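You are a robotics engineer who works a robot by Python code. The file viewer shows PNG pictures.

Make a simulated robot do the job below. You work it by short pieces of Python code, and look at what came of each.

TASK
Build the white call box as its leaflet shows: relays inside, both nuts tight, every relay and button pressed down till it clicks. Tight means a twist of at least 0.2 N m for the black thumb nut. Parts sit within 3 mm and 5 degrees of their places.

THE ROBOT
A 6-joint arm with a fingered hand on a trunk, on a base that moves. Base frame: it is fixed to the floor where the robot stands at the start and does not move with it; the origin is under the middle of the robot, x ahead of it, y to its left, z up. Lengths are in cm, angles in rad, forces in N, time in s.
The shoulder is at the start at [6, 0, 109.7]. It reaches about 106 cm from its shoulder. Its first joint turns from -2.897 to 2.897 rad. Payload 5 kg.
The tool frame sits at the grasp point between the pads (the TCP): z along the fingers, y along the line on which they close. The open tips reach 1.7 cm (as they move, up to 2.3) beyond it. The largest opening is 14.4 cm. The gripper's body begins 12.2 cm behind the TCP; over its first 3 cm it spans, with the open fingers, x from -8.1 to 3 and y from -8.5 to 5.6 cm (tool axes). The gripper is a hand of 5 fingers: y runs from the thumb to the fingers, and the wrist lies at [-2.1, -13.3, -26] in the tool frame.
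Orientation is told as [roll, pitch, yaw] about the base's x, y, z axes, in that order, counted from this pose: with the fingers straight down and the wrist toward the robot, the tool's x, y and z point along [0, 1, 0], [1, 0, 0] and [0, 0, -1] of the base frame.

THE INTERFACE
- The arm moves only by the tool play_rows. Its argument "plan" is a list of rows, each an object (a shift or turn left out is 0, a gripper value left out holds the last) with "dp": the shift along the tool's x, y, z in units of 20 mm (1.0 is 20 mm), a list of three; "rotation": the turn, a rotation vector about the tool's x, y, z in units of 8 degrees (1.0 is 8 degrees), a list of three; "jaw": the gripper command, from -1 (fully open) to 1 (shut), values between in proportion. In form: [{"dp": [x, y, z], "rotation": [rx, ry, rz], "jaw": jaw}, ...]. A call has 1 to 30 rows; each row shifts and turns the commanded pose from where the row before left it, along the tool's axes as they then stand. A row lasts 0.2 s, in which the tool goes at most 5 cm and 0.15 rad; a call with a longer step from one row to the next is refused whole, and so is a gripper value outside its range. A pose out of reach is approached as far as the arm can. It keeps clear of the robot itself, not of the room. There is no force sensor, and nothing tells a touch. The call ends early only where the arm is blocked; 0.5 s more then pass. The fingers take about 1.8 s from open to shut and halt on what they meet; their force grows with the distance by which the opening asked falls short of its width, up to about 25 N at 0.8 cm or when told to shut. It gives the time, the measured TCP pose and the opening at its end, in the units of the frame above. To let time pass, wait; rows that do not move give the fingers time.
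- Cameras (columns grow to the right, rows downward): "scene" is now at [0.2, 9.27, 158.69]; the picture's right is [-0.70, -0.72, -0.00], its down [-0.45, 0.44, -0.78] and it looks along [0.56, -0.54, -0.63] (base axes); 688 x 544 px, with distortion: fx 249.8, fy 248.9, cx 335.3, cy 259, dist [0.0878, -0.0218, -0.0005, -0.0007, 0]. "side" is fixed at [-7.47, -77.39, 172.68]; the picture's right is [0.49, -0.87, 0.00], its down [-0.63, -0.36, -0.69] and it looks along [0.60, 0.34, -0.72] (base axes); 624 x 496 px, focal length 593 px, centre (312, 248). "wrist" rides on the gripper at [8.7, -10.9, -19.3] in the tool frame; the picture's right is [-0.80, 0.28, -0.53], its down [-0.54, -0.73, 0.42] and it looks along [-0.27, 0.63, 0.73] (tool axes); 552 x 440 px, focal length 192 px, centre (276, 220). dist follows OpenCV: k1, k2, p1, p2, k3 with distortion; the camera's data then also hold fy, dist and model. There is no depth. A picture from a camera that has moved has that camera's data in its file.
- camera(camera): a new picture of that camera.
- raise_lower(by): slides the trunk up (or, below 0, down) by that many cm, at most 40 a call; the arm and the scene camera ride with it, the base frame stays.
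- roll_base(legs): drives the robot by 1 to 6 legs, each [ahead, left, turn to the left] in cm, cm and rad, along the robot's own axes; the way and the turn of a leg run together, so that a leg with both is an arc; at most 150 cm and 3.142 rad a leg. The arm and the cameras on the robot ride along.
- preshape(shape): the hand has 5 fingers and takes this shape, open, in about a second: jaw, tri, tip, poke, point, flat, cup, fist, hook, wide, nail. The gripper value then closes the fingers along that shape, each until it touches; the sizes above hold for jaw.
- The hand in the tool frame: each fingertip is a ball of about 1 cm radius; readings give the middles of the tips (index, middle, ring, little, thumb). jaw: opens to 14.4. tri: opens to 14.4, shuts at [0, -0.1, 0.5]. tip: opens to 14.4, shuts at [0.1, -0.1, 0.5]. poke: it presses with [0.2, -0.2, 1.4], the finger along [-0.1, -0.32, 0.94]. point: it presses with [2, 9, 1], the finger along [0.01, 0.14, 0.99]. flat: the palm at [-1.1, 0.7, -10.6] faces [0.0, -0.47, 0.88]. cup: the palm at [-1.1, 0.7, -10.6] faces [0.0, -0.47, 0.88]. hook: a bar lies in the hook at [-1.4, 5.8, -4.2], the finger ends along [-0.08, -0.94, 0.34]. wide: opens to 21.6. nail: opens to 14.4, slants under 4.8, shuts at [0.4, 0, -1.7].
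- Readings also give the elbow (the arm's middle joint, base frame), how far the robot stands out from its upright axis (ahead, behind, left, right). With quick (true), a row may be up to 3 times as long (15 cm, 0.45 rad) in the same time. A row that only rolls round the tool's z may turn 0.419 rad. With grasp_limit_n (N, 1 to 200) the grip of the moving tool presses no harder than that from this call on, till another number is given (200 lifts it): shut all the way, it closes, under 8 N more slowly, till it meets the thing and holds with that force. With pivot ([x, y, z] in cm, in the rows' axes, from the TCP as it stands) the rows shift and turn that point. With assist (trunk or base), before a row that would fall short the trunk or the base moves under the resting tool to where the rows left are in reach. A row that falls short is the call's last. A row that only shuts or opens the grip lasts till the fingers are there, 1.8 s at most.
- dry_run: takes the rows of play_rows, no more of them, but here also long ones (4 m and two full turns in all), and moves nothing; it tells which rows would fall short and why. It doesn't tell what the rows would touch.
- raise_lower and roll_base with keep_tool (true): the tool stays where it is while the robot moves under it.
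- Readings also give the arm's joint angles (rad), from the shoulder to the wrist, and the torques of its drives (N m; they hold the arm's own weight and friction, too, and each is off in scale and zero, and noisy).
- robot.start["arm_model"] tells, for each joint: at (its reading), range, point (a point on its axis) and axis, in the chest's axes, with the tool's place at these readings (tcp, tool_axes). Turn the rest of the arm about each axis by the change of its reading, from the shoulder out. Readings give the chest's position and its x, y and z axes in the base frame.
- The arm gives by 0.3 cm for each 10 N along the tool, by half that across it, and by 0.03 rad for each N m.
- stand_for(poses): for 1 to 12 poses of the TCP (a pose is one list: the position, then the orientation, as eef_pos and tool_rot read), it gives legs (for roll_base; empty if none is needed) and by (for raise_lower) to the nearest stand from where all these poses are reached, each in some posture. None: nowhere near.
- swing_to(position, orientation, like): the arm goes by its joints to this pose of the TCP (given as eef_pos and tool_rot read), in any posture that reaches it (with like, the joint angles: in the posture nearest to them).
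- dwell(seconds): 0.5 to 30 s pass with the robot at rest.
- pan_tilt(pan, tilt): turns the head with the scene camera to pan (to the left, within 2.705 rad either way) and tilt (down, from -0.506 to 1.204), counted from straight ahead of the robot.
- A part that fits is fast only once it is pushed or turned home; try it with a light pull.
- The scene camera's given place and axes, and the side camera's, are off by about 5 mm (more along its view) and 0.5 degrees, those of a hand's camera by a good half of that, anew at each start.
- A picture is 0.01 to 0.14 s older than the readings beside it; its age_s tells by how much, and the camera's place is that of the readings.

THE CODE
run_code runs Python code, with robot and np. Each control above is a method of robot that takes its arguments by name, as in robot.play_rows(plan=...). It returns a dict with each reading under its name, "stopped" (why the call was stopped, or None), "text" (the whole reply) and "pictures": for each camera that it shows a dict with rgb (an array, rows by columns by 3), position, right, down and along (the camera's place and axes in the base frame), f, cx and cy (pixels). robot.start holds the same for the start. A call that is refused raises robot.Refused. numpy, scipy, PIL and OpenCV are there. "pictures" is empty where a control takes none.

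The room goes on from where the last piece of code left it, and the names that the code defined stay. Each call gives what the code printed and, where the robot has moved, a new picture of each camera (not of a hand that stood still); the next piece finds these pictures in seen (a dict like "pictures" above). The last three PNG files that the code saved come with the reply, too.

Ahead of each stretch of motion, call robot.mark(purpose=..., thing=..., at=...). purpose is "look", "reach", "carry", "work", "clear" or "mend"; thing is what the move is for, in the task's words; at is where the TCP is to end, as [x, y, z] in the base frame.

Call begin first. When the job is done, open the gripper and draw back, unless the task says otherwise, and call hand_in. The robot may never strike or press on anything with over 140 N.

Request:
begin()

```text
The code runs in /workdir/runs/start0.
t: 0.0
eef_pos: [-3.56, -45.61, 102.78]
tool_rot: [0.002, 0.0, 0.0]
finger_gap: 14.38
shape: jaw
fingertips: [[0.83, 8.07, 0.46], [-1.63, 8.22, 0.55], [-3.94, 8.33, -0.04], [-6.11, 7.97, -2.61], [-0.03, -8.36, 0.3]]
joint angles: [2.018, 0.293, 0.0, 1.71, 0.028, 1.772, -2.724]
joint torques: [0.4, -26.5, -0.56, -8.14, 2.03, 2.03, -0.5]
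elbow: [0.07, -12.77, 142.13]
trunk travel left (down, up): [-50.6, 8.4]
robot x, y, heading: [-0.17, -0.03, 0.003]
stands out: [31.9, 31.9, 31.9, 54.5]
chest position: [-0.07, -0.09, 109.67]
chest axes: [[1.0, 0.0, 0.0009], [0.0, 1.0, 0.0009], [-0.0009, -0.0009, 1.0]]
head pan, tilt: [-0.771, 0.681]
at 0 s; pictures: scene, wrist, side
```

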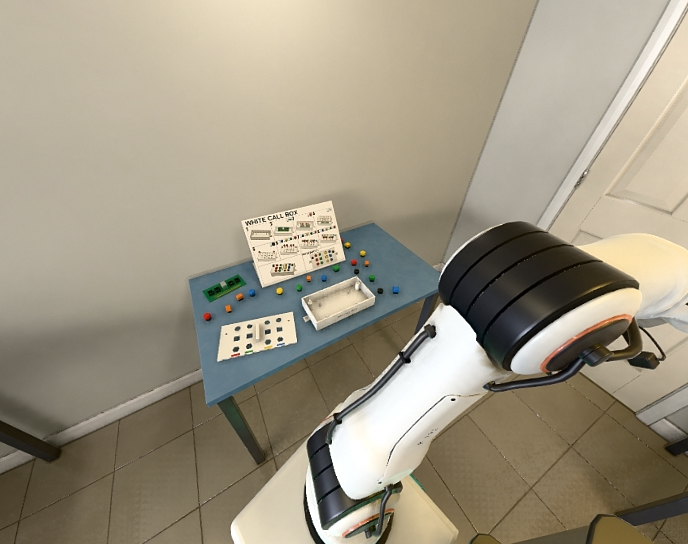

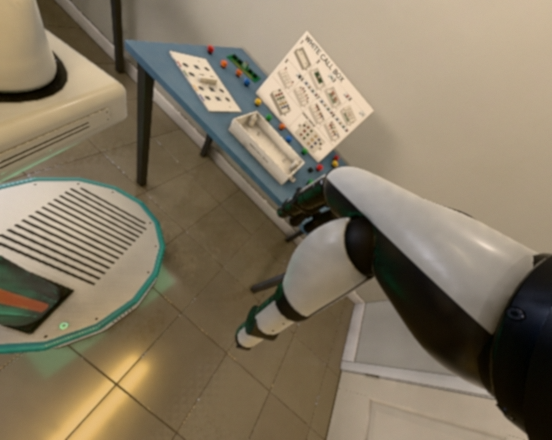

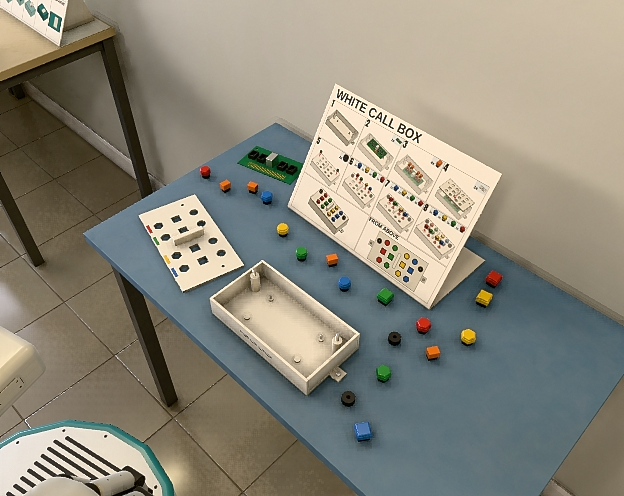

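```python
import cv2, numpy as np
from PIL import Image
print({k:v for k,v in robot.start.items() if k not in('pictures','text')})
for k,p in robot.start['pictures'].items(): print(k,{a:b for a,b in p.items() if a!='rgb'})
def crop(im,x0,y0,x1,y1,s,name):
    c=im[y0:y1,x0:x1]
    c=cv2.resize(c,None,fx=s,fy=s,interpolation=cv2.INTER_CUBIC)
    Image.fromarray(c).save(name)
P0=robot.start['pictures']
crop(P0['side']['rgb'],280,75,510,320,5,'a.png')
crop(P0['side']['rgb'],120,130,520,460,3,'b.png')
crop(P0['scene']['rgb'],180,190,450,410,5,'c.png')
```

```text
{'stopped': None, 't': 0.0, 'eef_pos': [-3.56, -45.61, 102.78], 'tool_rot': [0.002, 0.0, 0.0], 'finger_gap': 14.38, 'shape': 'jaw', 'fingertips': [[0.83, 8.07, 0.46], [-1.63, 8.22, 0.55], [-3.94, 8.33, -0.04], [-6.11, 7.97, -2.61], [-0.03, -8.36, 0.3]], 'joint angles': [2.018, 0.293, 0.0, 1.71, 0.028, 1.772, -2.724], 'joint torques': [0.4, -26.5, -0.56, -8.14, 2.03, 2.03, -0.5], 'elbow': [0.07, -12.77, 142.13], 'trunk travel left (down, up)': [-50.6, 8.4], 'robot x, y, heading': [-0.17, -0.03, 0.003], 'stands out': [31.9, 31.9, 31.9, 54.5], 'chest position': [-0.07, -0.09, 109.67], 'chest axes': [[1.0, 0.0, 0.0009], [0.0, 1.0, 0.0009], [-0.0009, -0.0009, 1.0]], 'head pan, tilt': [-0.771, 0.681], 'arm_model': {'at': [2.0169, 0.29356, 0.0, 1.71077, 0.0274, 1.77221, -2.72428], 'range': [[-2.86234, 2.86234], [-1.46608, 2.05949], [0.0, 0.0], [0.03491, 2.56563], [-2.86234, 2.86234], [-2.86234, 2.86234], [-3.00197, 3.00197]], 'point': [[6.08, 0.09, -17.14], [6.1, 0.1, 0.02], [4.78, -2.66, 10.18], [0.09, -12.48, 32.76], [-5.76, -24.71, 30.82], [-16.69, -47.56, 19.13], [-12.49, -47.57, 13.53]], 'axis': [[-0.0009, -0.0009, -1.0], [0.9021, -0.4315, -0.0004], [0.0, 0.0, 0.0], [0.9021, -0.4315, -0.0004], [-0.392, -0.819, -0.419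], [0.5805, -0.7922, -0.1883], [0.6009, -0.001, -0.7993]], 'slides': [False, False, False, False, False, False, False], 'tcp': [-3.39, -45.46, -6.91], 'tool_axes': [[0.0007, 1.0, -0.0007], [1.0, -0.0007, -0.0011], [-0.0011, -0.0007, -1.0]]}}
scene {'position': array([  0.2 ,   9.27, 158.69]), 'right': array([-0.6966, -0.7174, -0.0013]), 'down': array([-0.4512,  0.4395, -0.7767]), 'along': array([ 0.5578, -0.5405, -0.6299]), 'f': 249.8, 'cx': 335.3, 'cy': 259.0, 'fy': 248.9, 'dist': array([ 0.0878, -0.0218, -0.0005, -0.0007,  0.    ]), 'model': 'radial', 'age_s': 0.05}
wrist {'position': array([-14.51, -36.89, 122.02]), 'right': array([ 0.2832, -0.7975,  0.5328]), 'down': array([-0.725 , -0.5416, -0.4253]), 'along': array([ 0.6277, -0.2658, -0.7316]), 'f': 192.5, 'cx': 276.0, 'cy': 220.0, 'age_s': 0.04}
side {'position': array([ -7.47, -77.39, 172.68]), 'right': array([ 0.4927, -0.8702,  0.    ]), 'down': array([-0.6293, -0.3563, -0.6907]), 'along': array([ 0.601 ,  0.3403, -0.7232]), 'f': 593.1, 'cx': 312.0, 'cy': 248.0, 'age_s': 0.113}
at 0 s; pictures: a.png, b.png, c.png
```

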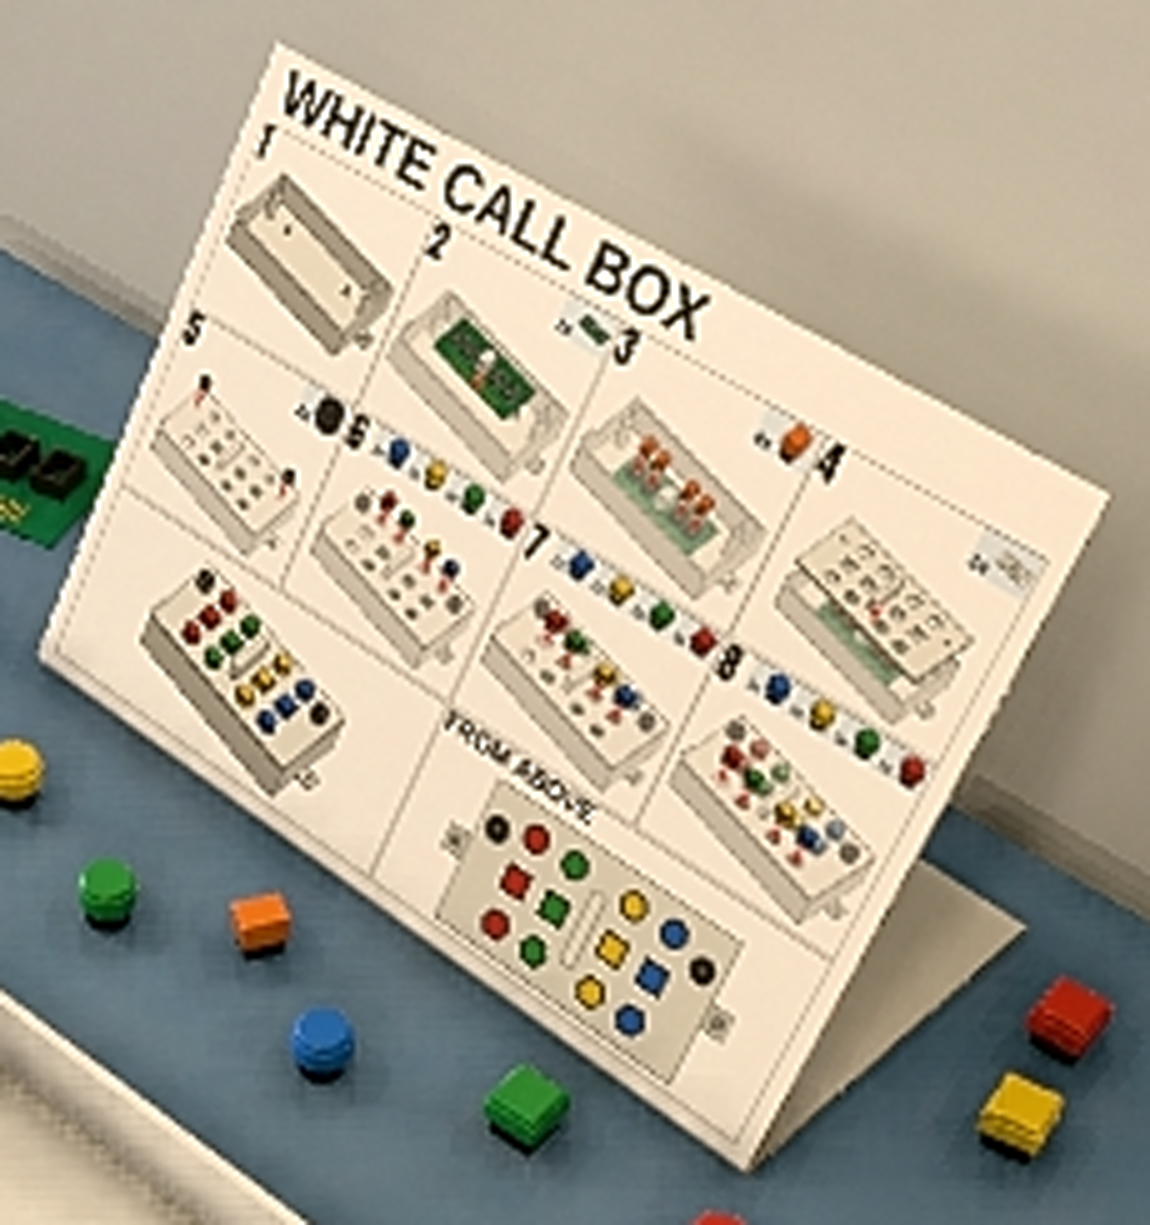

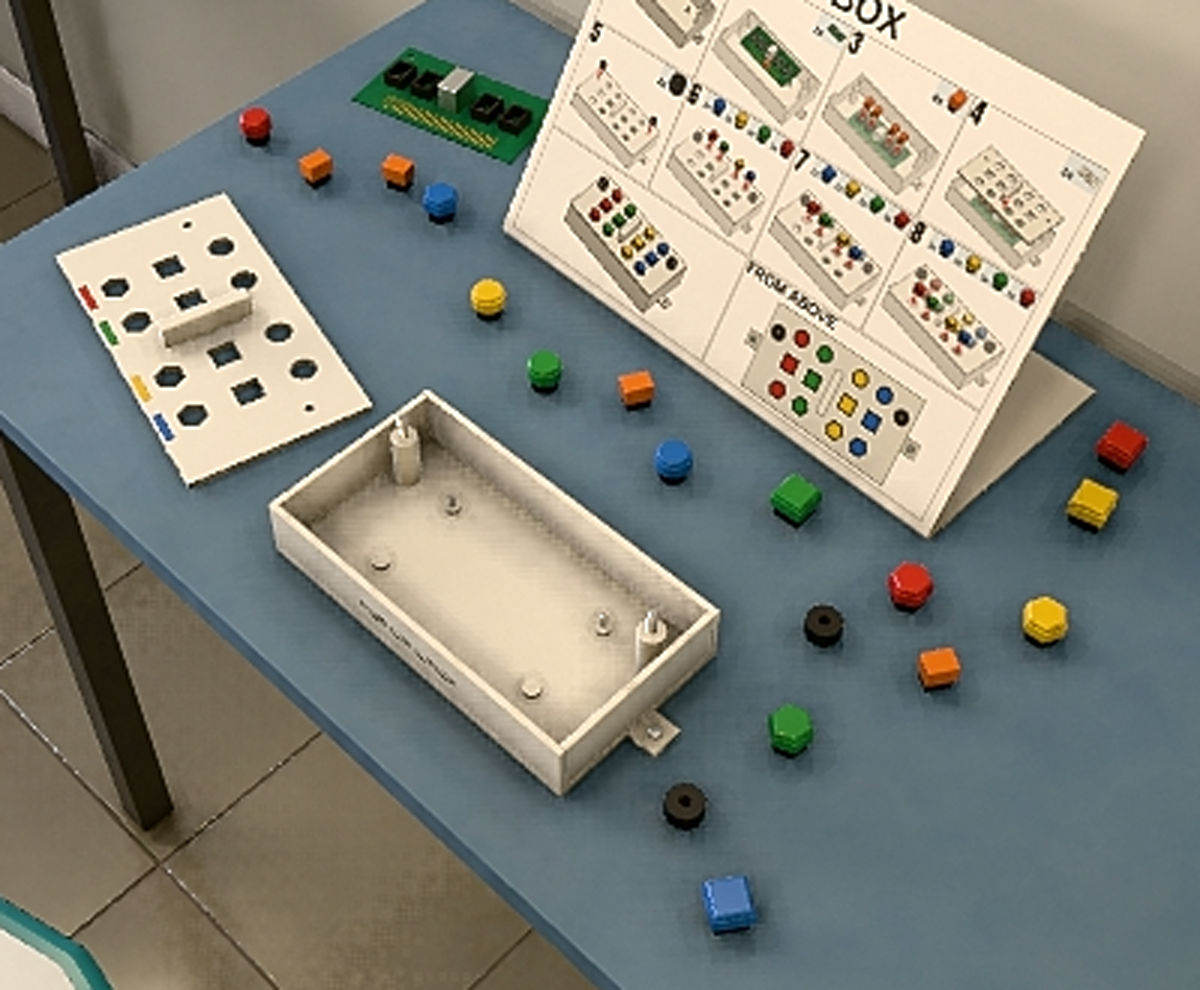

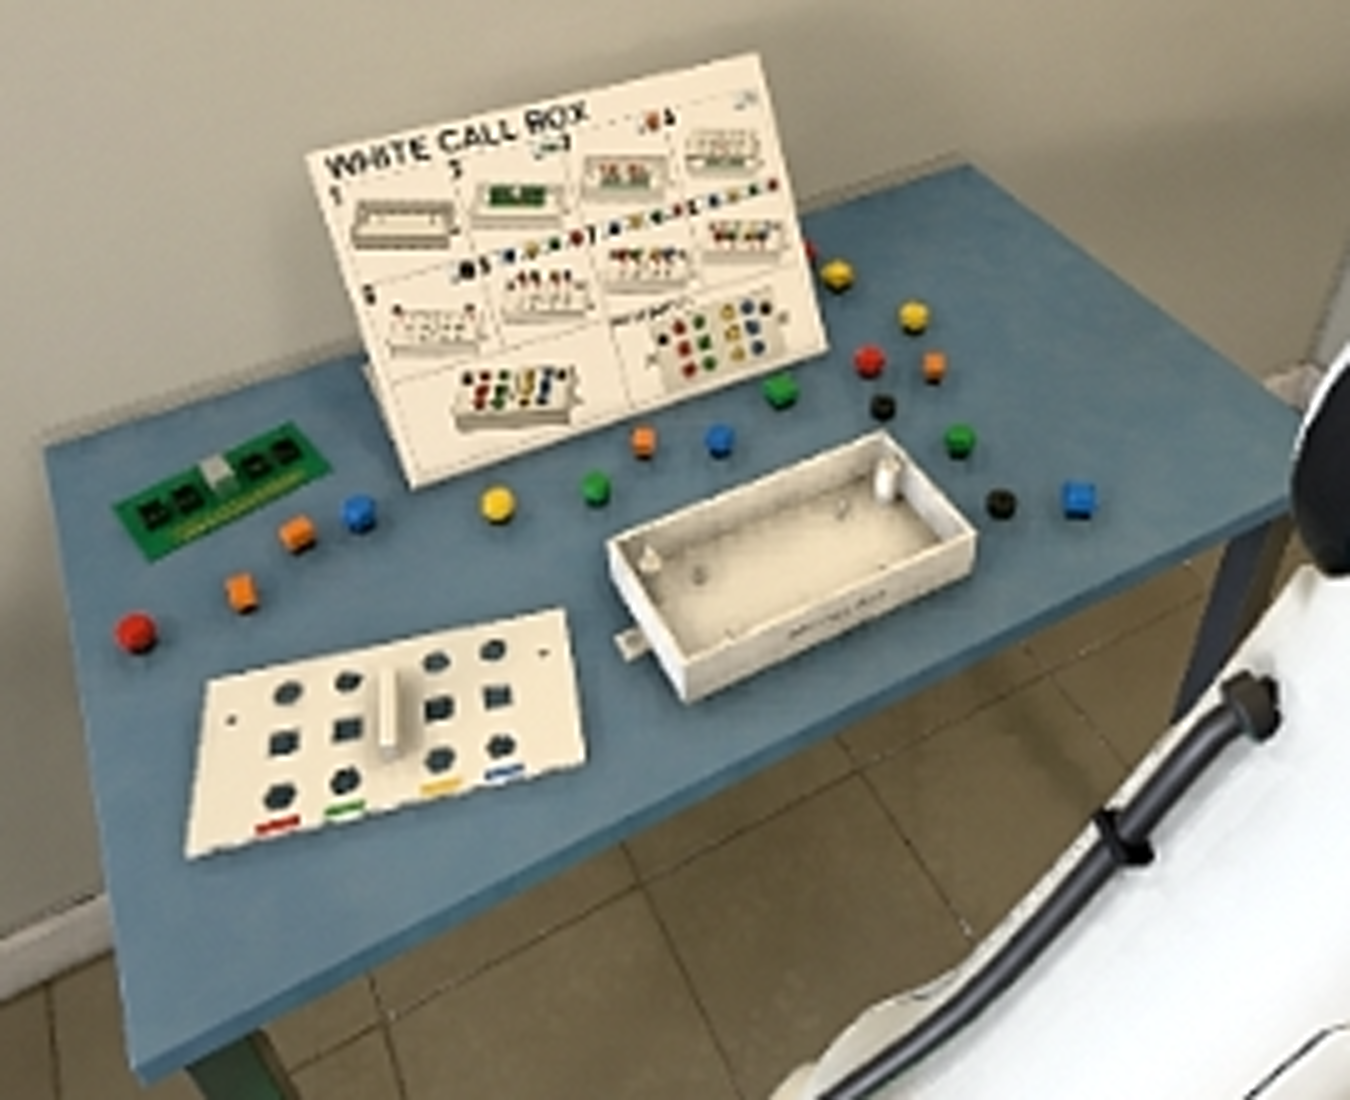

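```python
np.set_printoptions(precision=3,suppress=True,linewidth=160)
def Kd(p):
    K=np.array([[p['f'],0,p['cx']],[0,p.get('fy',p['f']),p['cy']],[0,0,1.]])
    d=np.array(p.get('dist',np.zeros(5)),float)
    return K,d
def Rc(p):
    R=np.array([p['right'],p['down'],p['along']],float)
    U,S,Vt=np.linalg.svd(R); return U@Vt
def ray(p,uv):
    K,d=Kd(p)
    n=cv2.undistortPointsIter(np.array([[uv]],float),K,d,None,None,(3,50,1e-9))[0,0]
    v=Rc(p).T@np.array([n[0],n[1],1]); return np.array(p['position'],float),v/np.linalg.norm(v)
def proj(p,X):
    K,d=Kd(p); X=np.atleast_2d(np.array(X,float))
    Xc=(X-p['position'])@Rc(p).T
    return cv2.projectPoints(Xc,np.zeros(3),np.zeros(3),K,d)[0][:,0]
def onz(p,uv,z):
    o,v=ray(p,uv); return o+v*(z-o[2])/v[2]
def tri(obs):
    A=np.zeros((3,3));b=np.zeros(3);rs=[ray(p,uv) for p,uv in obs]
    for o,v in rs:
        M=np.eye(3)-np.outer(v,v);A+=M;b+=M@o
    X=np.linalg.solve(A,b)
    return X,[round(float(np.linalg.norm(np.cross(X-o,v))),2) for o,v in rs]
sb=lambda u,v:(120+(u+.5)/3-.5,130+(v+.5)/3-.5)
sc=lambda u,v:(180+(u+.5)/5-.5,190+(v+.5)/5-.5)
pairs={'redR':((255,122),(136,632)),'rel1':((316,162),(241,591)),'rel2':((398,166),(297,533)),'blueHex?':((440,197),(358,511)),'yelR':((488,293),(498,503)),
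'grnR':((545,366),(596,486)),'rel3':((636,383),(643,440)),'bluR':((673,456),(719,439)),'grnS':((796,493),(781,388)),'redH':((910,579),(869,360)),'nut1':((824,621),(882,405)),'rel4':((939,662),(933,365)),
'yelH':((1045,615),(913,316)),'yelS':((1093,499),(837,273)),'grnH':((790,724),(959,439)),'nut2':((685,800),(1000,502)),'bluS':((729,897),(1079,497)),
'boxFL':((270,505),(686,661)),'boxBL':((427,391),(608,540)),'boxBR':((719,611),(882,432)),'boxFR':((563,752),(976,533)),
'lidFL':((55,256),(187,856)),'lidBL':((224,194),(209,680)),'lidBR':((372,405),(565,608)),'lidFR':((189,482),(586,760)),
'brdFL':((351,99),(149,562)),'brdBL':((410,47),(111,504)),'brdFR':((511,163),(333,468)),'leafL':((503,230),(413,489)),'leafR':((931,537),(829,351)),'leafTR':((1145,132),(757,53))}
for k,(a,b) in pairs.items():
    X,e=tri([(P0['side'],sb(*a)),(P0['scene'],sc(*b))]); print(k,X,e)
```

```text
redR [78.337  1.312 81.102] [0.15, 0.15]
rel1 [76.609 -5.951 81.139] [0.17, 0.17]
rel2 [ 79.297 -11.93   81.167] [0.22, 0.22]
blueHex? [ 78.009 -16.71   81.083] [0.13, 0.13]
yelR [ 70.656 -25.558  81.089] [0.2, 0.2]
grnR [ 66.546 -32.814  80.906] [0.15, 0.15]
rel3 [ 68.065 -39.297  81.122] [0.18, 0.18]
bluR [ 63.639 -44.516  80.794] [0.18, 0.18]
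grnS [ 64.498 -53.206  81.16 ] [0.19, 0.19]
redH [ 61.693 -62.419  81.02 ] [0.25, 0.25]
nut1 [ 56.614 -58.85   80.435] [0.11, 0.11]
rel4 [ 56.827 -66.324  80.961] [0.19, 0.19]
yelH [ 63.301 -70.803  81.021] [0.21, 0.21]
yelS [ 73.657 -70.467  81.234] [0.16, 0.16]
grnH [ 48.517 -60.188  80.714] [0.18, 0.18]
nut2 [ 41.234 -56.937  80.25 ] [0.13, 0.13]
bluS [ 36.758 -61.897  80.729] [0.21, 0.21]
boxFL [ 45.218 -25.007  83.786] [0.02, 0.02]
boxBL [ 58.574 -28.286  83.616] [0.01, 0.01]
boxBR [ 52.053 -53.581  83.427] [0.11, 0.11]
boxFR [ 38.834 -50.17   83.389] [0.16, 0.16]
lidFL [59.24   6.23  79.585] [0.09, 0.09]
lidBL [71.301 -0.73  79.778] [0.0, 0.0]
lidBR [ 58.464 -23.433  79.573] [0.07, 0.07]
lidFR [ 46.587 -16.472  79.368] [0.12, 0.12]
brdFL [86.283 -2.48  79.497] [0.14, 0.14]
brdBL [94.65  -2.939 79.69 ] [0.09, 0.09]
brdFR [ 85.895 -18.367  79.443] [0.11, 0.11]
leafL [ 78.666 -21.974  79.463] [0.14, 0.14]
leafR [ 66.742 -62.069  79.43 ] [0.27, 0.27]
leafTR [ 80.884 -66.08  105.383] [0.09, 0.09]
at 0 s; pictures: none, as the robot has not moved
```

```python
def ortho(p,cx,cy,z,w,h,res,ang=0,interp=cv2.INTER_CUBIC):
    # picture: up = direction ang (base frame), right = ang-90deg ; res px/cm
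    W,H=int(w*res),int(h*res)
    u=(np.arange(W)-W/2+.5)/res; v=(np.arange(H)-H/2+.5)/res
    U,V=np.meshgrid(u,v)
    up=np.array([np.cos(ang),np.sin(ang)]); rt=np.array([np.sin(ang),-np.cos(ang)])
    X=np.stack([cx+U*rt[0]-V*up[0],cy+U*rt[1]-V*up[1],np.full_like(U,z)],-1).reshape(-1,3)
    uv=proj_fast(p,X).reshape(H,W,2).astype(np.float32)
    return cv2.remap(p['rgb'],uv[...,0],uv[...,1],interp)
def proj_fast(p,X):
    K,d=Kd(p); Xc=(np.atleast_2d(X)-p['position'])@Rc(p).T
    zz=np.maximum(Xc[:,2],1e-3)
    x=Xc[:,0]/zz;y=Xc[:,1]/zz;r2=x*x+y*y
    k=1+d[0]*r2+d[1]*r2**2+d[4]*r2**3
    xd=x*k+2*d[2]*x*y+d[3]*(r2+2*x*x); yd=y*k+d[2]*(r2+2*y*y)+2*d[3]*x*y
    return np.stack([K[0,0]*xd+K[0,2],K[1,1]*yd+K[1,2]],-1)
Image.fromarray(ortho(P0['side'],62,-38,79.4,120,90,11)).save('a.png')
# leaflet
src=np.float32([[280+(277+.5)/5-.5,75+(42+.5)/5-.5],[280+(1109+.5)/5-.5,75+(496+.5)/5-.5],[280+(750+.5)/5-.5,75+(1171+.5)/5-.5],[280+(39+.5)/5-.5,75+(655+.5)/5-.5]])
Hm=cv2.getPerspectiveTransform(src,np.float32([[0,0],[1470,0],[1470,1040],[0,1040]]))
Image.fromarray(cv2.warpPerspective(P0['side']['rgb'],Hm,(1470,1040),flags=cv2.INTER_LANCZOS4)).save('b.png')
for uv in [(84,233),(275,123),(362,495),(623,365),(545,495)]: print(onz(P0['side'],uv,79.4))
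for uv in [(sc(143,1072)),sc(43,444),sc(967,164)]: print(onz(P0['scene'],uv,79.4))
a=robot.camera(camera='side')['pictures']['side']['rgb'].astype(float); b=robot.camera(camera='side')['pictures']['side']['rgb'].astype(float)
print(np.abs(a-b).mean(), np.abs(a-P0['side']['rgb']).mean())
```

```text
[49.04  12.999 79.4  ]
[106.045  -1.54   79.4  ]
[ 27.641 -66.45   79.4  ]
[ 72.33  -97.609  79.4  ]
[ 41.67  -91.227  79.4  ]
[48.302 13.405 79.4  ]
[106.493  -1.804  79.4  ]
[  79.922 -100.189   79.4  ]
0.8157826716294458 0.8162640870554178
at 0 s; pictures: a.png, b.png
```

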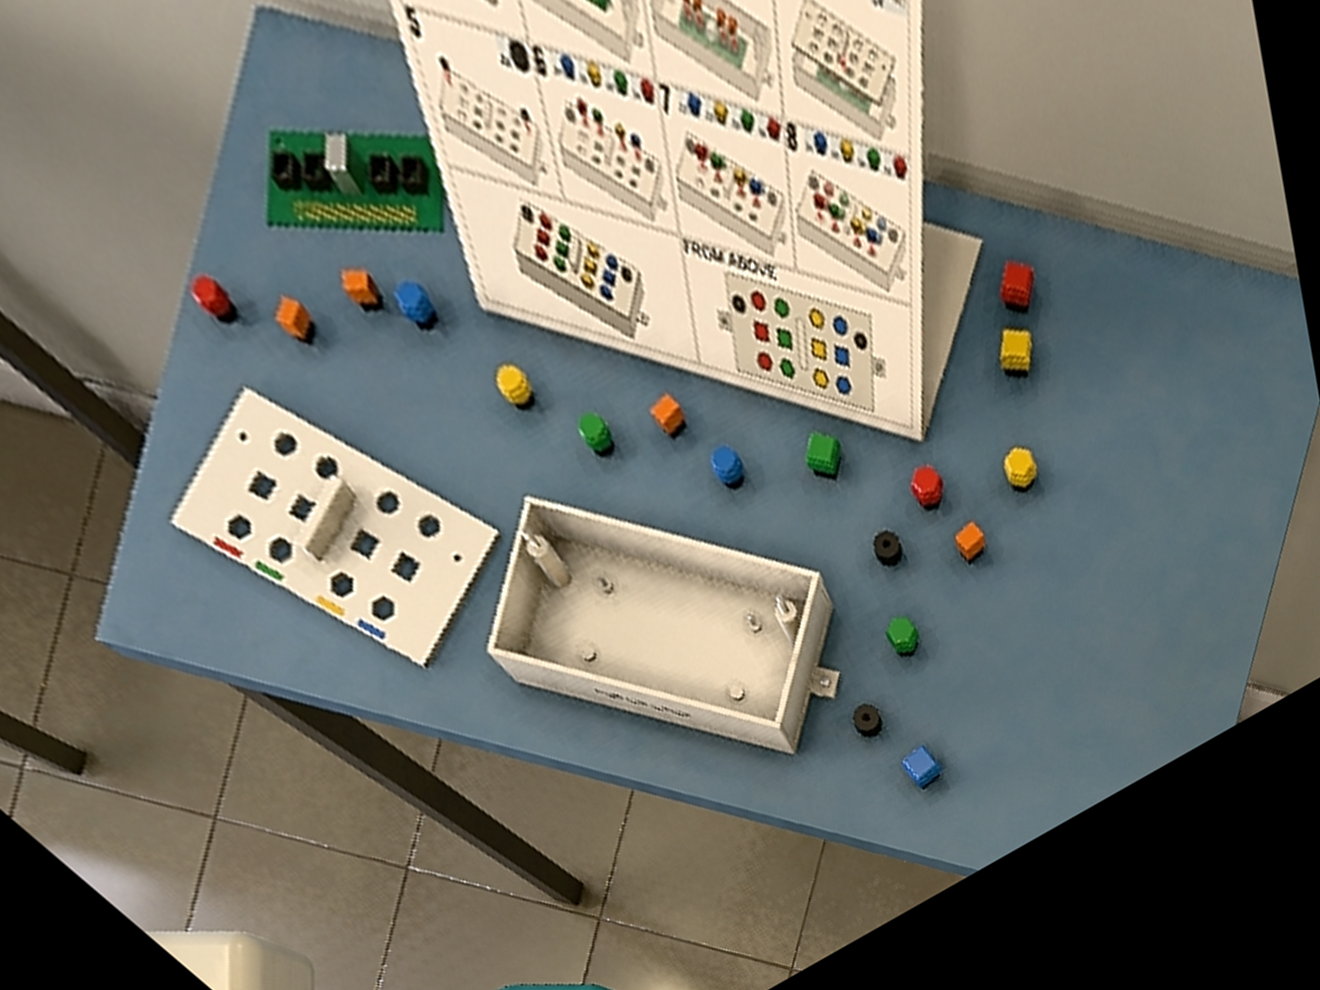

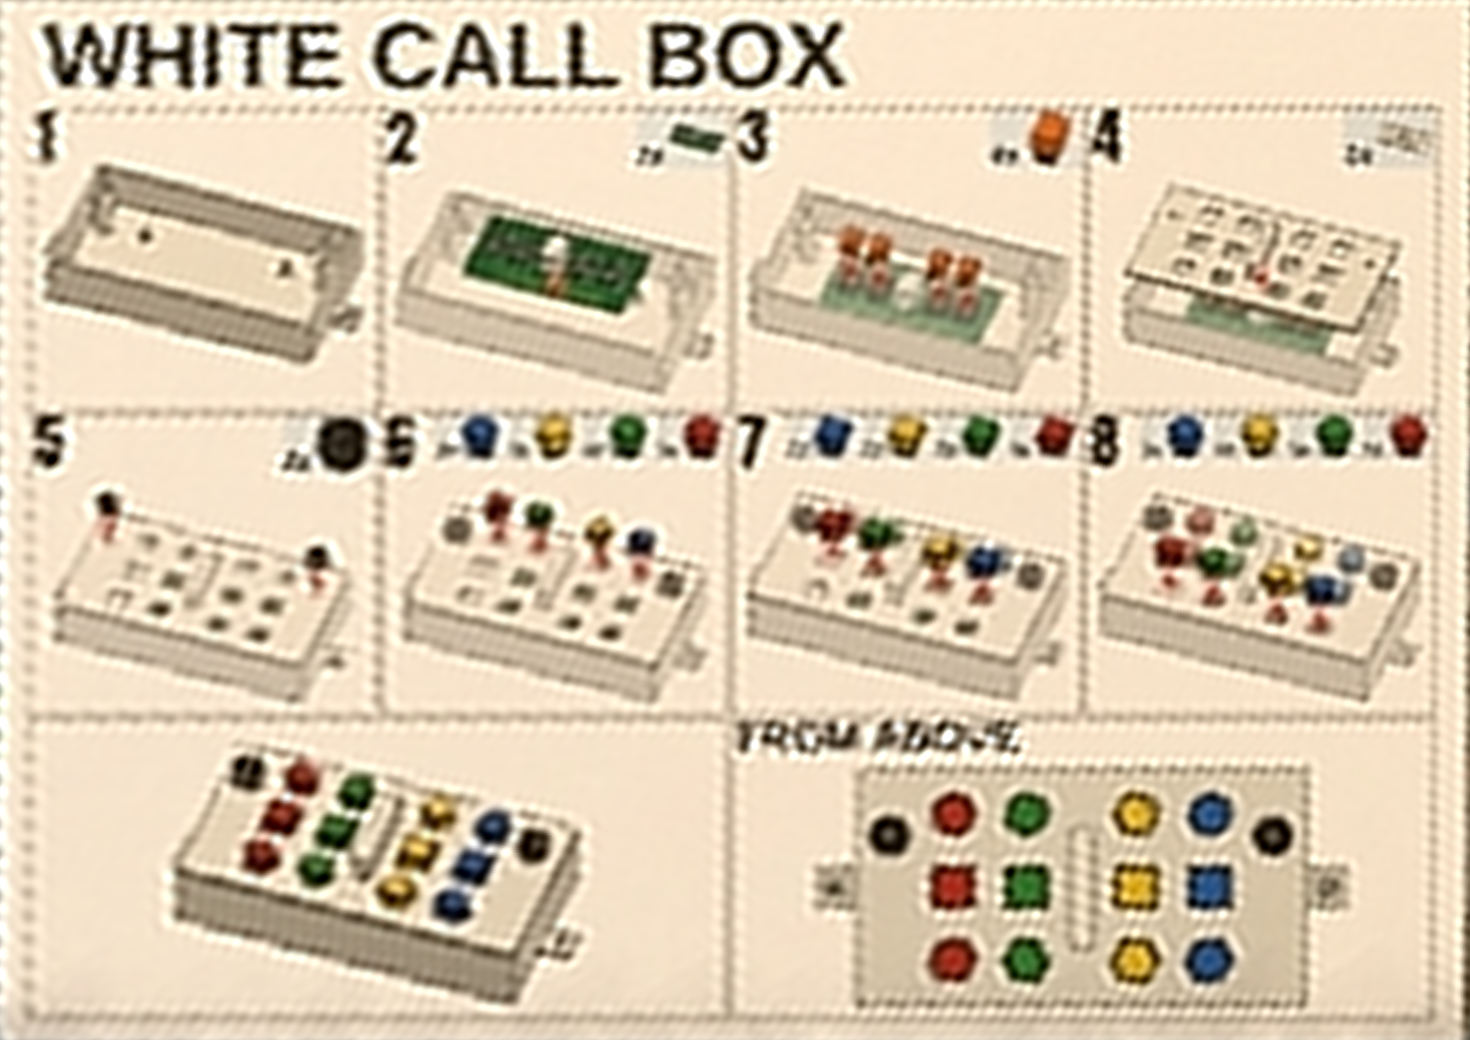

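```python
from scipy.spatial.transform import Rotation as Rot
from scipy.optimize import least_squares
AM=robot.start['arm_model']
J=[0,1,3,4,5,6]
q0=np.array(AM['at']);PT=np.array(AM['point']);AX=np.array(AM['axis']);RG=np.array(AM['range'])
R0=np.array([[0,1,0],[1,0,0],[0,0,-1.]]).T
def Rtool(rpy): return Rot.from_euler('xyz',rpy).as_matrix()@R0
def rpy_of(R): return Rot.from_matrix(R@R0.T).as_euler('xyz')
def rod(a,t):
    a=a/np.linalg.norm(a);K=np.array([[0,-a[2],a[1]],[a[2],0,-a[0]],[-a[1],a[0],0]]);return np.eye(3)+np.sin(t)*K+(1-np.cos(t))*K@K
Tax=np.array(AM['tool_axes']).T
def fk(q,pts=False):
    R=np.eye(3);t=np.zeros(3);P=[];A=[]
    for j in J:
        P.append(R@PT[j]+t);A.append(R@AX[j])
        Rj=rod(AX[j],q[j]-q0[j]); tj=PT[j]-Rj@PT[j]
        t=R@tj+t;R=R@Rj
    p=R@np.array(AM['tcp'])+t
    if pts: return p,R@Tax,np.array(P),np.array(A)
    return p,R@Tax
def ik(p,R,qs,it=60):
    q=np.array(qs,float)
    for i in range(it):
        pc,Rc_,P,A=fk(q,True)
        e=np.r_[p-pc,30*Rot.from_matrix(R@Rc_.T).as_rotvec()]
        if np.linalg.norm(e)<0.02: return q,True
        Jm=np.vstack([np.cross(A,pc-P).T,30*A.T])
        dq=Jm.T@np.linalg.solve(Jm@Jm.T+0.5*np.eye(6),e)
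        dq*=min(1,0.3/np.abs(dq).max())
        q[J]+=dq; q=np.clip(q,RG[:,0],RG[:,1])
    return q,False
def tochest(p,R,st):
    Rz=rod(np.array([0,0,1.]),st[2]); return Rz.T@(np.array(p)-[st[0],st[1],st[3]]),Rz.T@R
def yawrange(p,st,y0=-0.25):
    pc,Rr=tochest(p,Rtool([0,0,y0]),st)
    q,ok=ik(pc,Rr,[-np.arctan2(pc[1],pc[0]-6),0.7,0,1.5,0,0.5,-2.7+2])
    out=[]
    return q,ok
p,R,P,A=fk(q0,True);print(P,A)
# follow the path from start to front of robot
q=q0.copy()
for s in np.linspace(0,1,11):
    a=-np.pi/2*(1-s)-0.07*(1-s); pp=np.array([50*np.cos(a)+0*s,50*np.sin(a),-7-15*s])
    q,ok=ik(pp,Rtool([0,0,0]),q);print(pp,q,ok)
```

```text
[[  6.08   0.09 -17.14]
 [  6.1    0.1    0.02]
 [  0.09 -12.48  32.76]
 [ -5.76 -24.71  30.82]
 [-16.69 -47.56  19.13]
 [-12.49 -47.57  13.53]] [[-0.001 -0.001 -1.   ]
 [ 0.902 -0.431 -0.   ]
 [ 0.902 -0.431 -0.   ]
 [-0.392 -0.819 -0.419]
 [ 0.581 -0.792 -0.188]
 [ 0.601 -0.001 -0.799]]
[ -3.497 -49.878  -7.   ] [ 1.985  0.405  0.     1.557  0.023  1.8   -2.69 ] True
[  4.697 -49.779  -8.5  ] [ 1.847  0.341  0.     1.686  0.145  1.632 -2.549] True
[ 12.765 -48.343 -10.   ] [ 1.702  0.278  0.     1.813  0.261  1.467 -2.419] True
[ 20.49  -45.609 -11.5  ] [ 1.549  0.216  0.     1.936  0.375  1.303 -2.296] True
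[ 27.665 -41.649 -13.   ] [ 1.385  0.157  0.     2.054  0.492  1.137 -2.177] True
[ 34.097 -36.571 -14.5  ] [ 1.209  0.102  0.     2.165  0.612  0.969 -2.06 ] True
[ 39.612 -30.51  -16.   ] [ 1.018  0.053  0.     2.269  0.742  0.795 -1.944] True
[ 44.064 -23.63  -17.5  ] [ 0.81   0.014  0.     2.36   0.885  0.615 -1.831] True
[ 47.332 -16.115 -19.   ] [ 0.582 -0.011  0.     2.437  1.054  0.428 -1.728] True
[ 49.328  -8.167 -20.5  ] [ 0.335 -0.017  0.     2.496  1.298  0.237 -1.683] True
[ 50.  -0. -22.] [ 0.073 -0.     0.     2.531  2.195  0.065 -2.286] True
at 0 s; pictures: none, as the robot has not moved
```

```python
T={'board':(90.3,-10.7,82),'redR':(78.3,1.3,81),'rel2':(79.3,-11.9,81),'lid':(58.9,-8.6,82),'box':(48.7,-39.3,82),'boxHi':(48.7,-39.3,92),'studL':(54.3,-29.1,85),'studR':(48.8,-50.6,85),'redS':(79.5,-71,81),'bluS':(36.8,-61.9,81),'rel4':(56.8,-66.3,81)}
def wristpos(p,R): return np.array(p)+R@np.array([-2.1,-13.3,-26])
def ikseed(pc,Rr,sgn=1):
    best=None
    w=wristpos(pc,Rr); a=-np.arctan2(w[1],w[0]-6)
    for q4 in (0,1.5,-1.5,2.5,-2.5):
        for q6 in (-2,0,2):
            q,ok=ik(pc,Rr,[a,0.3,0,1.9,q4,0.6*sgn,q6],40)
            if ok and q[5]*sgn>0: return q,True
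    return q,False
def table(st,names=None,yaws=np.arange(-135,136,22.5)):
    print('stand',st); print('       ',' '.join('%5d'%y for y in yaws))
    for k,p in T.items():
        if names and k not in names: continue
        row=[]
        for y in yaws:
            pc,Rr=tochest(p,Rtool([0,0,np.radians(y)]),st)
            d=np.linalg.norm(wristpos(pc,Rr)-PT[1]); row.append('%5.0f'%d)
        print('%-7s'%k,' '.join(row))
for e in (0.035,0.3,0.6,1,2,2.4,2.565):
    q=q0.copy();q[3]=e;p,R,P,A=fk(q,True);print(e,np.linalg.norm(wristpos(p,R)-PT[1]))
print(wristpos(*fk(q0)))
table((0,0,0,109.7));table((2,-30,-0.25,109.7));table((-2,-28,-0.25,109.7))
print(robot.stand_for(poses=[list(p)+[0,0,-0.25] for p in T.values()]))
```

```text
0.035 76.49021325381574
0.3 76.67767162125769
0.6 75.27716580086086
1 70.8063651867534
2 48.05491530650192
2.4 35.32969362945482
2.565 29.68119546284627
[-16.663 -47.532  19.106]
stand (0, 0, 0, 109.7)
         -135  -112   -90   -67   -45   -22     0    22    45    67    90   112   135
board      92    87    82    77    73    72    72    75    79    85    90    94    97
redR       81    77    72    66    62    59    59    61    65    70    75    80    83
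rel2       81    76    71    66    63    61    62    65    69    74    79    84    86
lid        61    56    51    46    42    40    41    44    49    54    59    63    66
box        58    53    48    45    45    47    51    56    61    66    69    71    71
boxHi      59    53    49    46    45    47    51    57    62    66    70    72    72
studL      59    54    49    45    43    44    47    52    57    62    66    69    70
studR      64    59    55    53    53    56    60    66    71    75    78    80    79
redS      101    96    92    89    89    91    95   100   105   110   113   115   116
bluS       64    60    57    56    58    61    66    72    76    80    82    83    81
rel4       81    76    72    70    71    74    78    83    88    93    96    97    97
stand (2, -30, -0.25, 109.7)
         -135  -112   -90   -67   -45   -22     0    22    45    67    90   112   135
board      96    92    87    82    77    73    72    72    75    80    85    90    94
redR       90    87    82    77    72    68    65    64    66    70    75    80    85
rel2       85    81    77    71    66    63    61    61    64    69    74    79    83
lid        68    65    61    56    51    46    43    43    45    49    54    59    64
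box        49    44    39    34    30    28    29    33    38    43    48    52    54
boxHi      49    45    40    35    31    29    30    34    39    44    49    52    55
studL      56    52    47    42    37    34    33    35    39    45    50    54    58
studR      50    44    39    35    32    32    35    39    45    50    54    57    58
redS       85    79    74    70    68    69    72    76    81    86    91    94    95
bluS       42    37    32    29    29    32    36    41    46    51    54    55    55
rel4       62    56    52    48    47    48    51    56    61    66    70    73    74
stand (-2, -28, -0.25, 109.7)
         -135  -112   -90   -67   -45   -22     0    22    45    67    90   112   135
board      99    95    90    85    80    76    75    76    79    83    89    94    98
redR       92    89    85    80    74    70    67    67    69    73    78    84    88
rel2       88    84    80    74    69    66    64    65    68    72    78    83    87
lid        70    67    63    58    53    48    46    46    48    52    58    63    67
box        53    48    43    38    34    32    34    37    42    48    52    56    58
boxHi      53    49    44    39    35    33    35    38    43    48    53    57    59
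studL      59    55    50    45    40    37    37    39    44    49    54    58    62
studR      54    49    44    39    36    37    39    44    49    54    58    61    63
redS       89    84    79    75    73    73    76    80    86    91    95    98   100
bluS       46    41    36    33    33    35    40    45    50    54    58    59    60
rel4       66    61    56    52    51    52    56    60    66    71    74    77    78
{'stopped': None, 'text': 'legs: [[30.0, -30.0, 0.0], [0.0, 0.0, -0.262]]\nby: -40.0', 'legs': [[30.0, -30.0, 0.0], [0.0, 0.0, -0.262]], 'by': -40.0, 'pictures': {}}
at 0 s; pictures: scene, wrist, side
```

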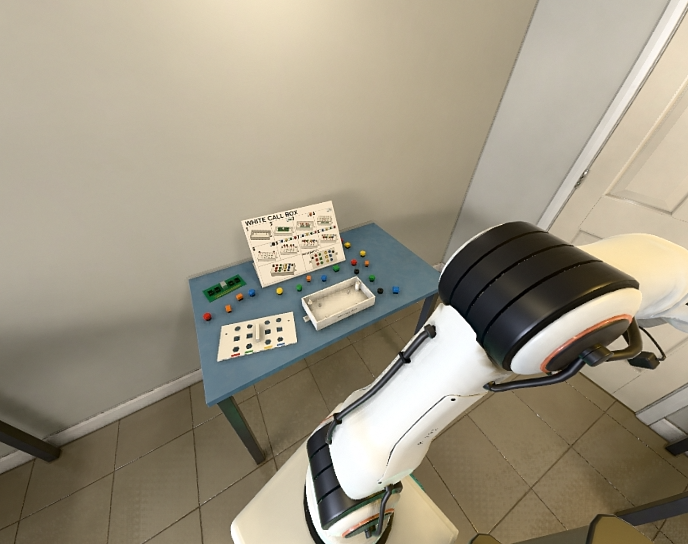

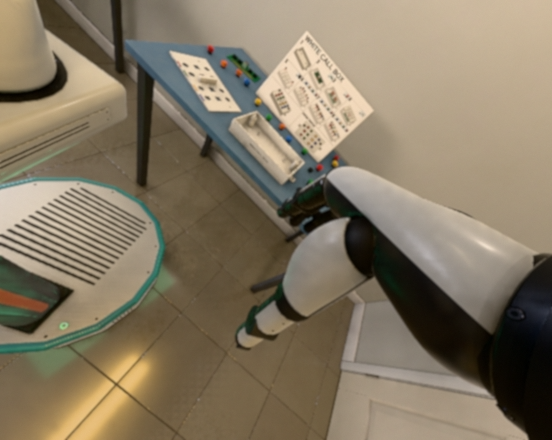

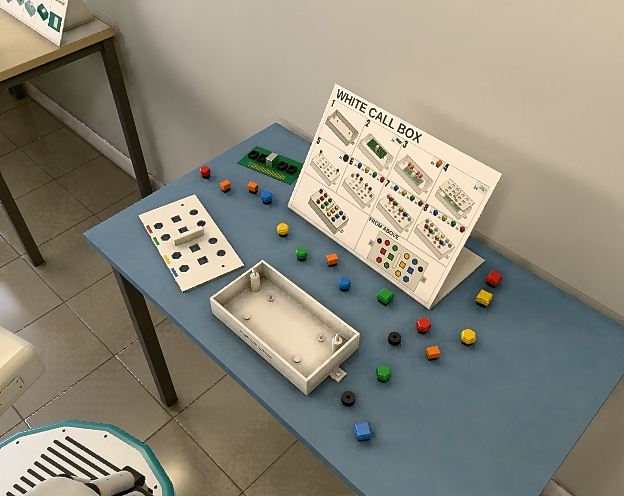

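```python
print(tri([(P0['side'],(38,349)),(P0['wrist'],(126,86))]))
for z in (88,92,96): print(onz(P0['side'],(38,349),z),onz(P0['scene'],(231,530),z),onz(P0['scene'],(457,525),z))
need=[('board',-1.5),('redR',0),('rel2',0),('lid',60),('box',-14),('box',76),('box',-44),('boxHi',-14),('studL',30),('studL',-60),('studR',30),('studR',-60),('redS',-30),('bluS',-30),('rel4',-30)]
def evalst(st):
    out=[]
    for k,y in need:
        pc,Rr=tochest(T[k],Rtool([0,0,np.radians(y)]),st)
        d=np.linalg.norm(wristpos(pc,Rr)-PT[1])
        q,ok=ikseed(pc,Rr) if d<76.6 else (np.zeros(7),False)
        out.append((k,y,round(d),ok,q[[0,1,3,4,5,6]].round(2)))
    return out
for st in [(6,-27,-0.25,85),(3,-8,-0.25,95)]:
    print(st, 43.95-(st[0]*.966-st[1]*.26))
    for r in evalst(st): print(r)
```

```text
(array([ 18.424, -10.742,  91.076]), [0.38, 0.38])
[19.344 -8.739 88.   ] [18.656 18.465 88.   ] [-10.323 -12.302  88.   ]
[ 18.077 -11.981  92.   ] [17.611 17.945 92.   ] [ -9.728 -11.081  92.   ]
[ 16.81  -15.224  96.   ] [16.567 17.425 96.   ] [-9.132 -9.861 96.   ]
(6, -27, -0.25, 85) 31.134000000000004
('board', -1.5, 71, True, array([-0.49,  0.7 ,  1.01, -0.47,  0.96,  0.11]))
('redR', 0, 64, True, array([-0.73,  0.46,  1.39, -0.65,  0.86,  0.49]))
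('rel2', 0, 60, True, array([-0.51,  0.35,  1.55, -0.45,  0.72,  0.24]))
('lid', 60, 49, True, array([-0.42, -0.01,  1.99,  0.41,  0.98, -1.51]))
('box', -14, 34, True, array([ 0.15, -0.54,  2.44, -0.02,  0.71, -0.44]))
('box', 76, 49, True, array([ 0.35, -0.  ,  1.97,  0.07,  1.75, -2.63]))
('box', -44, 35, True, array([-0.13, -0.52,  2.42, -0.78,  0.9 ,  0.71]))
('boxHi', -14, 42, True, array([ 0.15, -0.58,  2.21, -0.15,  1.01, -0.47]))
('studL', 30, 42, True, array([ 0.03, -0.31,  2.19,  0.33,  1.02, -1.38]))
('studL', -60, 44, True, array([-0.53, -0.25,  2.14, -1.08,  1.38,  1.19]))
('studR', 30, 48, True, array([ 0.61, -0.1 ,  2.  ,  0.28,  1.42, -2.04]))
('studR', -60, 40, True, array([ 0.14, -0.39,  2.25, -0.78,  0.94,  0.68]))
('redS', -30, 70, True, array([ 0.35,  0.69,  1.04, -0.16,  0.89, -0.35]))
('bluS', -30, 38, True, array([ 0.92, -0.34,  2.32,  0.37,  0.83, -1.22]))
('rel4', -30, 51, True, array([ 0.55,  0.09,  1.89,  0.15,  0.64, -0.66]))
(3, -8, -0.25, 95) 38.972
('board', -1.5, 69, True, array([-0.2 ,  0.79,  1.1 , -0.16,  0.7 , -0.21]))
('redR', 0, 58, True, array([-0.4 ,  0.47,  1.64, -0.35,  0.46,  0.22]))
('rel2', 0, 58, True, array([-0.17,  0.48,  1.62,  0.01,  0.46, -0.3 ]))
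('lid', 60, 48, True, array([ 0.01,  0.21,  1.99,  0.51,  1.09, -2.09]))
('box', -14, 41, True, array([ 0.58,  0.01,  2.23,  0.67,  0.55, -1.38]))
('box', 76, 59, True, array([ 0.59,  0.49,  1.58, -0.03,  1.79, -2.89]))
('box', -44, 39, True, array([ 0.41, -0.06,  2.31, -0.33,  0.3 ,  0.26]))
('boxHi', -14, 45, True, array([ 0.58, -0.12,  2.09,  0.35,  0.79, -1.14]))
('studL', 30, 48, True, array([ 0.43,  0.12,  2.02,  0.5 ,  1.07, -1.96]))
('studL', -60, 41, True, array([-0.  , -0.06,  2.22, -0.98,  0.76,  1.16]))
('studR', 30, 60, True, array([ 0.79,  0.45,  1.56,  0.28,  1.44, -2.26]))
('studR', -60, 47, True, array([ 0.53,  0.09,  2.05, -0.54,  0.47,  0.49]))
('redS', -30, 82, False, array([0., 0., 0., 0., 0., 0.]))
('bluS', -30, 51, True, array([ 1.01,  0.3 ,  1.88,  0.62,  0.7 , -1.51]))
('rel4', -30, 64, True, array([ 0.73,  0.64,  1.38,  0.32,  0.68, -0.97]))
at 0 s; pictures: none, as the robot has not moved
```

```python
ims=[]
for k in ('scene','wrist','side'):
    im=ortho(P0[k],10,-40,0,200,200,2.5).copy()
    for c,col in (((0,0),(255,0,0)),((4,-22),(0,255,0))):
        cv2.circle(im,(int(250-(c[1]+40)*2.5),int(250-(c[0]-10)*2.5)),80,col,1)
    ims.append(im)
Image.fromarray(np.hstack(ims)).save('a.png')
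crop(P0['scene']['rgb'],400,340,688,544,4,'b.png')
for st in [(4,-22,-0.25,88)]:
    print(st, 43.95-(st[0]*.966-st[1]*.26))
    for r in evalst(st): print(r)
```

```text
(4, -22, -0.25, 88) 34.366
('board', -1.5, 71, True, array([-0.41,  0.74,  1.01, -0.4 ,  0.89,  0.04]))
('redR', 0, 62, True, array([-0.64,  0.47,  1.45, -0.58,  0.75,  0.44]))
('rel2', 0, 60, True, array([-0.42,  0.4 ,  1.56, -0.35,  0.64,  0.13]))
('lid', 60, 48, True, array([-0.3 ,  0.05,  1.99,  0.46,  1.  , -1.69]))
('box', -14, 35, True, array([ 0.28, -0.38,  2.4 ,  0.19,  0.6 , -0.69]))
('box', 76, 52, True, array([ 0.41,  0.15,  1.88,  0.06,  1.73, -2.7 ]))
('box', -44, 35, True, array([ 0.04, -0.39,  2.41, -0.69,  0.69,  0.65]))
('boxHi', -14, 42, True, array([ 0.28, -0.45,  2.2 ,  0.01,  0.91, -0.64]))
('studL', 30, 43, True, array([ 0.15, -0.18,  2.16,  0.41,  1.01, -1.57]))
('studL', -60, 43, True, array([-0.38, -0.2 ,  2.17, -1.04,  1.2 ,  1.19]))
('studR', 30, 51, True, array([ 0.65,  0.06,  1.9 ,  0.31,  1.39, -2.1 ]))
('studR', -60, 42, True, array([ 0.25, -0.24,  2.21, -0.73,  0.78,  0.67]))
('redS', -30, 74, True, array([ 0.39,  0.89,  0.78, -0.16,  0.97, -0.42]))
('bluS', -30, 41, True, array([ 0.92, -0.14,  2.22,  0.48,  0.73, -1.3 ]))
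('rel4', -30, 55, True, array([ 0.59,  0.25,  1.77,  0.22,  0.62, -0.74]))
at 0 s; pictures: a.png, b.png
```

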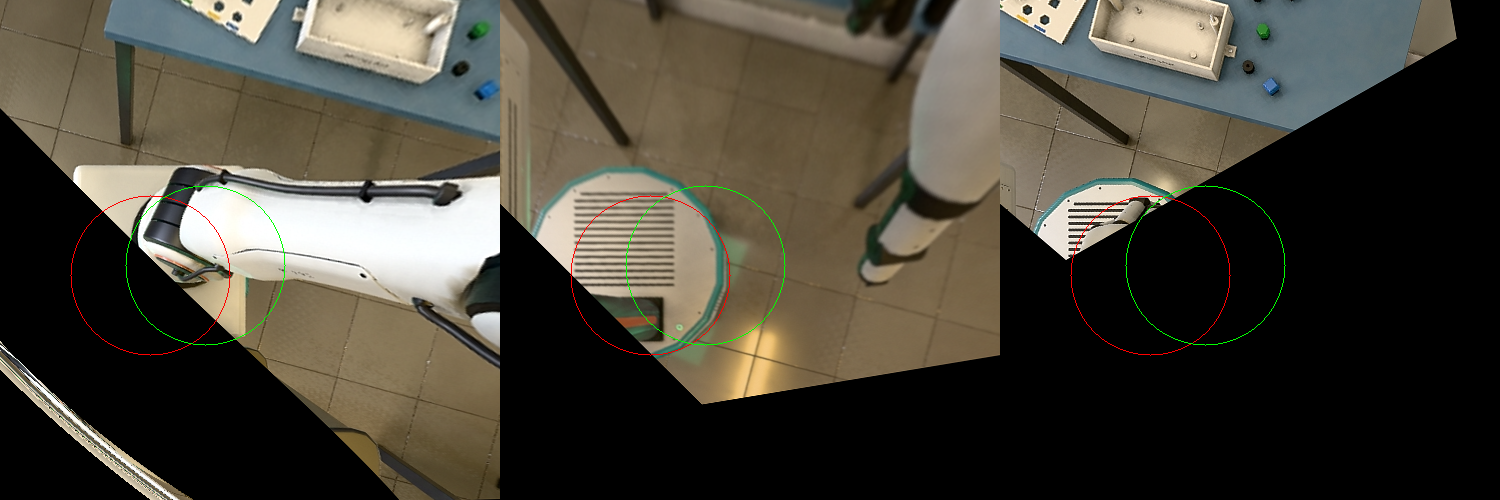

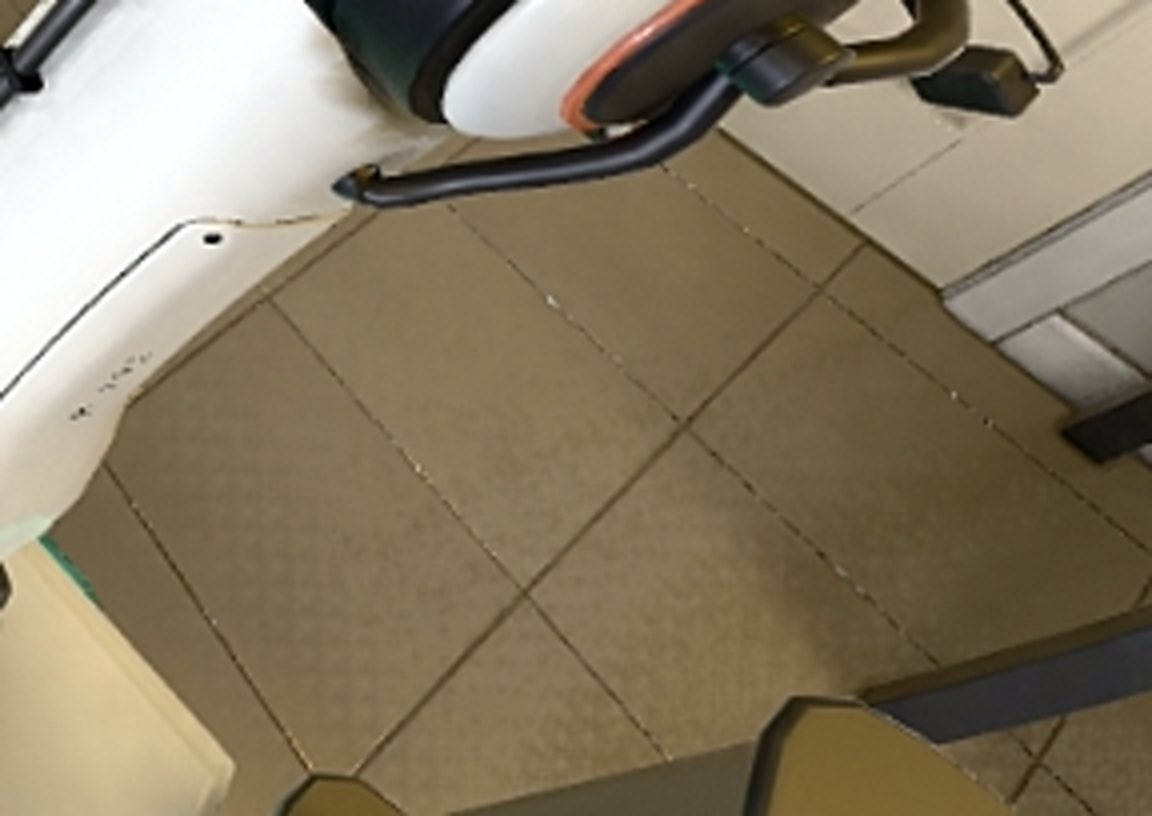

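```python
def snap(cam,n=1):
    ps=[robot.camera(camera=cam)['pictures'][cam] for _ in range(n)]
    p=dict(ps[-1]); p['rgb']=np.clip(np.mean([q['rgb'] for q in ps],0)+.5,0,255).astype(np.uint8); return p
S0=snap('side',8); C0=snap('scene',4)
def show(r,keys=('t','stopped','eef_pos','tool_rot','finger_gap')):
    print({k:r.get(k) for k in keys})
robot.mark(purpose='reach',thing='green board',at=[46,-38,96])
r=robot.roll_base(legs=[[7.97,-23.25,-0.25]]);print(r['text'])
r=robot.raise_lower(by=-22,keep_tool=True);print(r['text'])
r=robot.pan_tilt(pan=-0.12,tilt=0.8);show(r)
```

```text
t: 1.9
eef_pos: [-9.68, -67.22, 102.7]
tool_rot: [0.003, 0.0, -0.251]
finger_gap: 14.38
shape: jaw
fingertips: [[0.83, 8.07, 0.46], [-1.63, 8.22, 0.55], [-3.94, 8.33, -0.04], [-6.11, 7.97, -2.61], [-0.03, -8.36, 0.3]]
joint angles: [2.018, 0.293, 0.0, 1.71, 0.026, 1.777, -2.726]
joint torques: [-0.2, -25.97, -0.71, -8.21, 2.1, 1.89, -0.43]
elbow: [1.88, -35.92, 142.43]
trunk travel left (down, up): [-50.6, 8.4]
robot x, y, heading: [5.2, -23.67, -0.25]
stands out: [31.9, 31.9, 31.9, 54.4]
chest position: [4.88, -24.07, 109.77]
chest axes: [[0.969, -0.2472, 0.0011], [0.2472, 0.969, 0.0004], [-0.0011, -0.0002, 1.0]]
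head pan, tilt: [-0.771, 0.681]
t: 5.7
eef_pos: [-9.64, -67.32, 102.7]
tool_rot: [0.003, 0.0, -0.25]
finger_gap: 14.38
shape: jaw
fingertips: [[0.83, 8.07, 0.46], [-1.63, 8.22, 0.55], [-3.94, 8.33, -0.04], [-6.11, 7.97, -2.61], [-0.03, -8.36, 0.3]]
joint angles: [2.018, 0.246, 0.0, 1.232, -0.342, 2.463, -2.836]
joint torques: [0.54, -25.5, -0.34, -7.98, 2.34, 2.09, -0.43]
elbow: [3.0, -34.91, 121.0]
trunk travel left (down, up): [-28.6, 30.4]
robot x, y, heading: [5.21, -23.68, -0.25]
stands out: [31.9, 31.9, 31.9, 54.5]
chest position: [4.95, -24.11, 87.82]
chest axes: [[0.969, -0.2469, 0.0009], [0.2469, 0.969, 0.0009], [-0.0011, -0.0006, 1.0]]
head pan, tilt: [-0.771, 0.681]
{'t': 7.1, 'stopped': None, 'eef_pos': [-9.64, -67.32, 102.65], 'tool_rot': [0.003, 0.0, -0.25], 'finger_gap': 14.38}
at 7 s; pictures: scene, wrist, side
```

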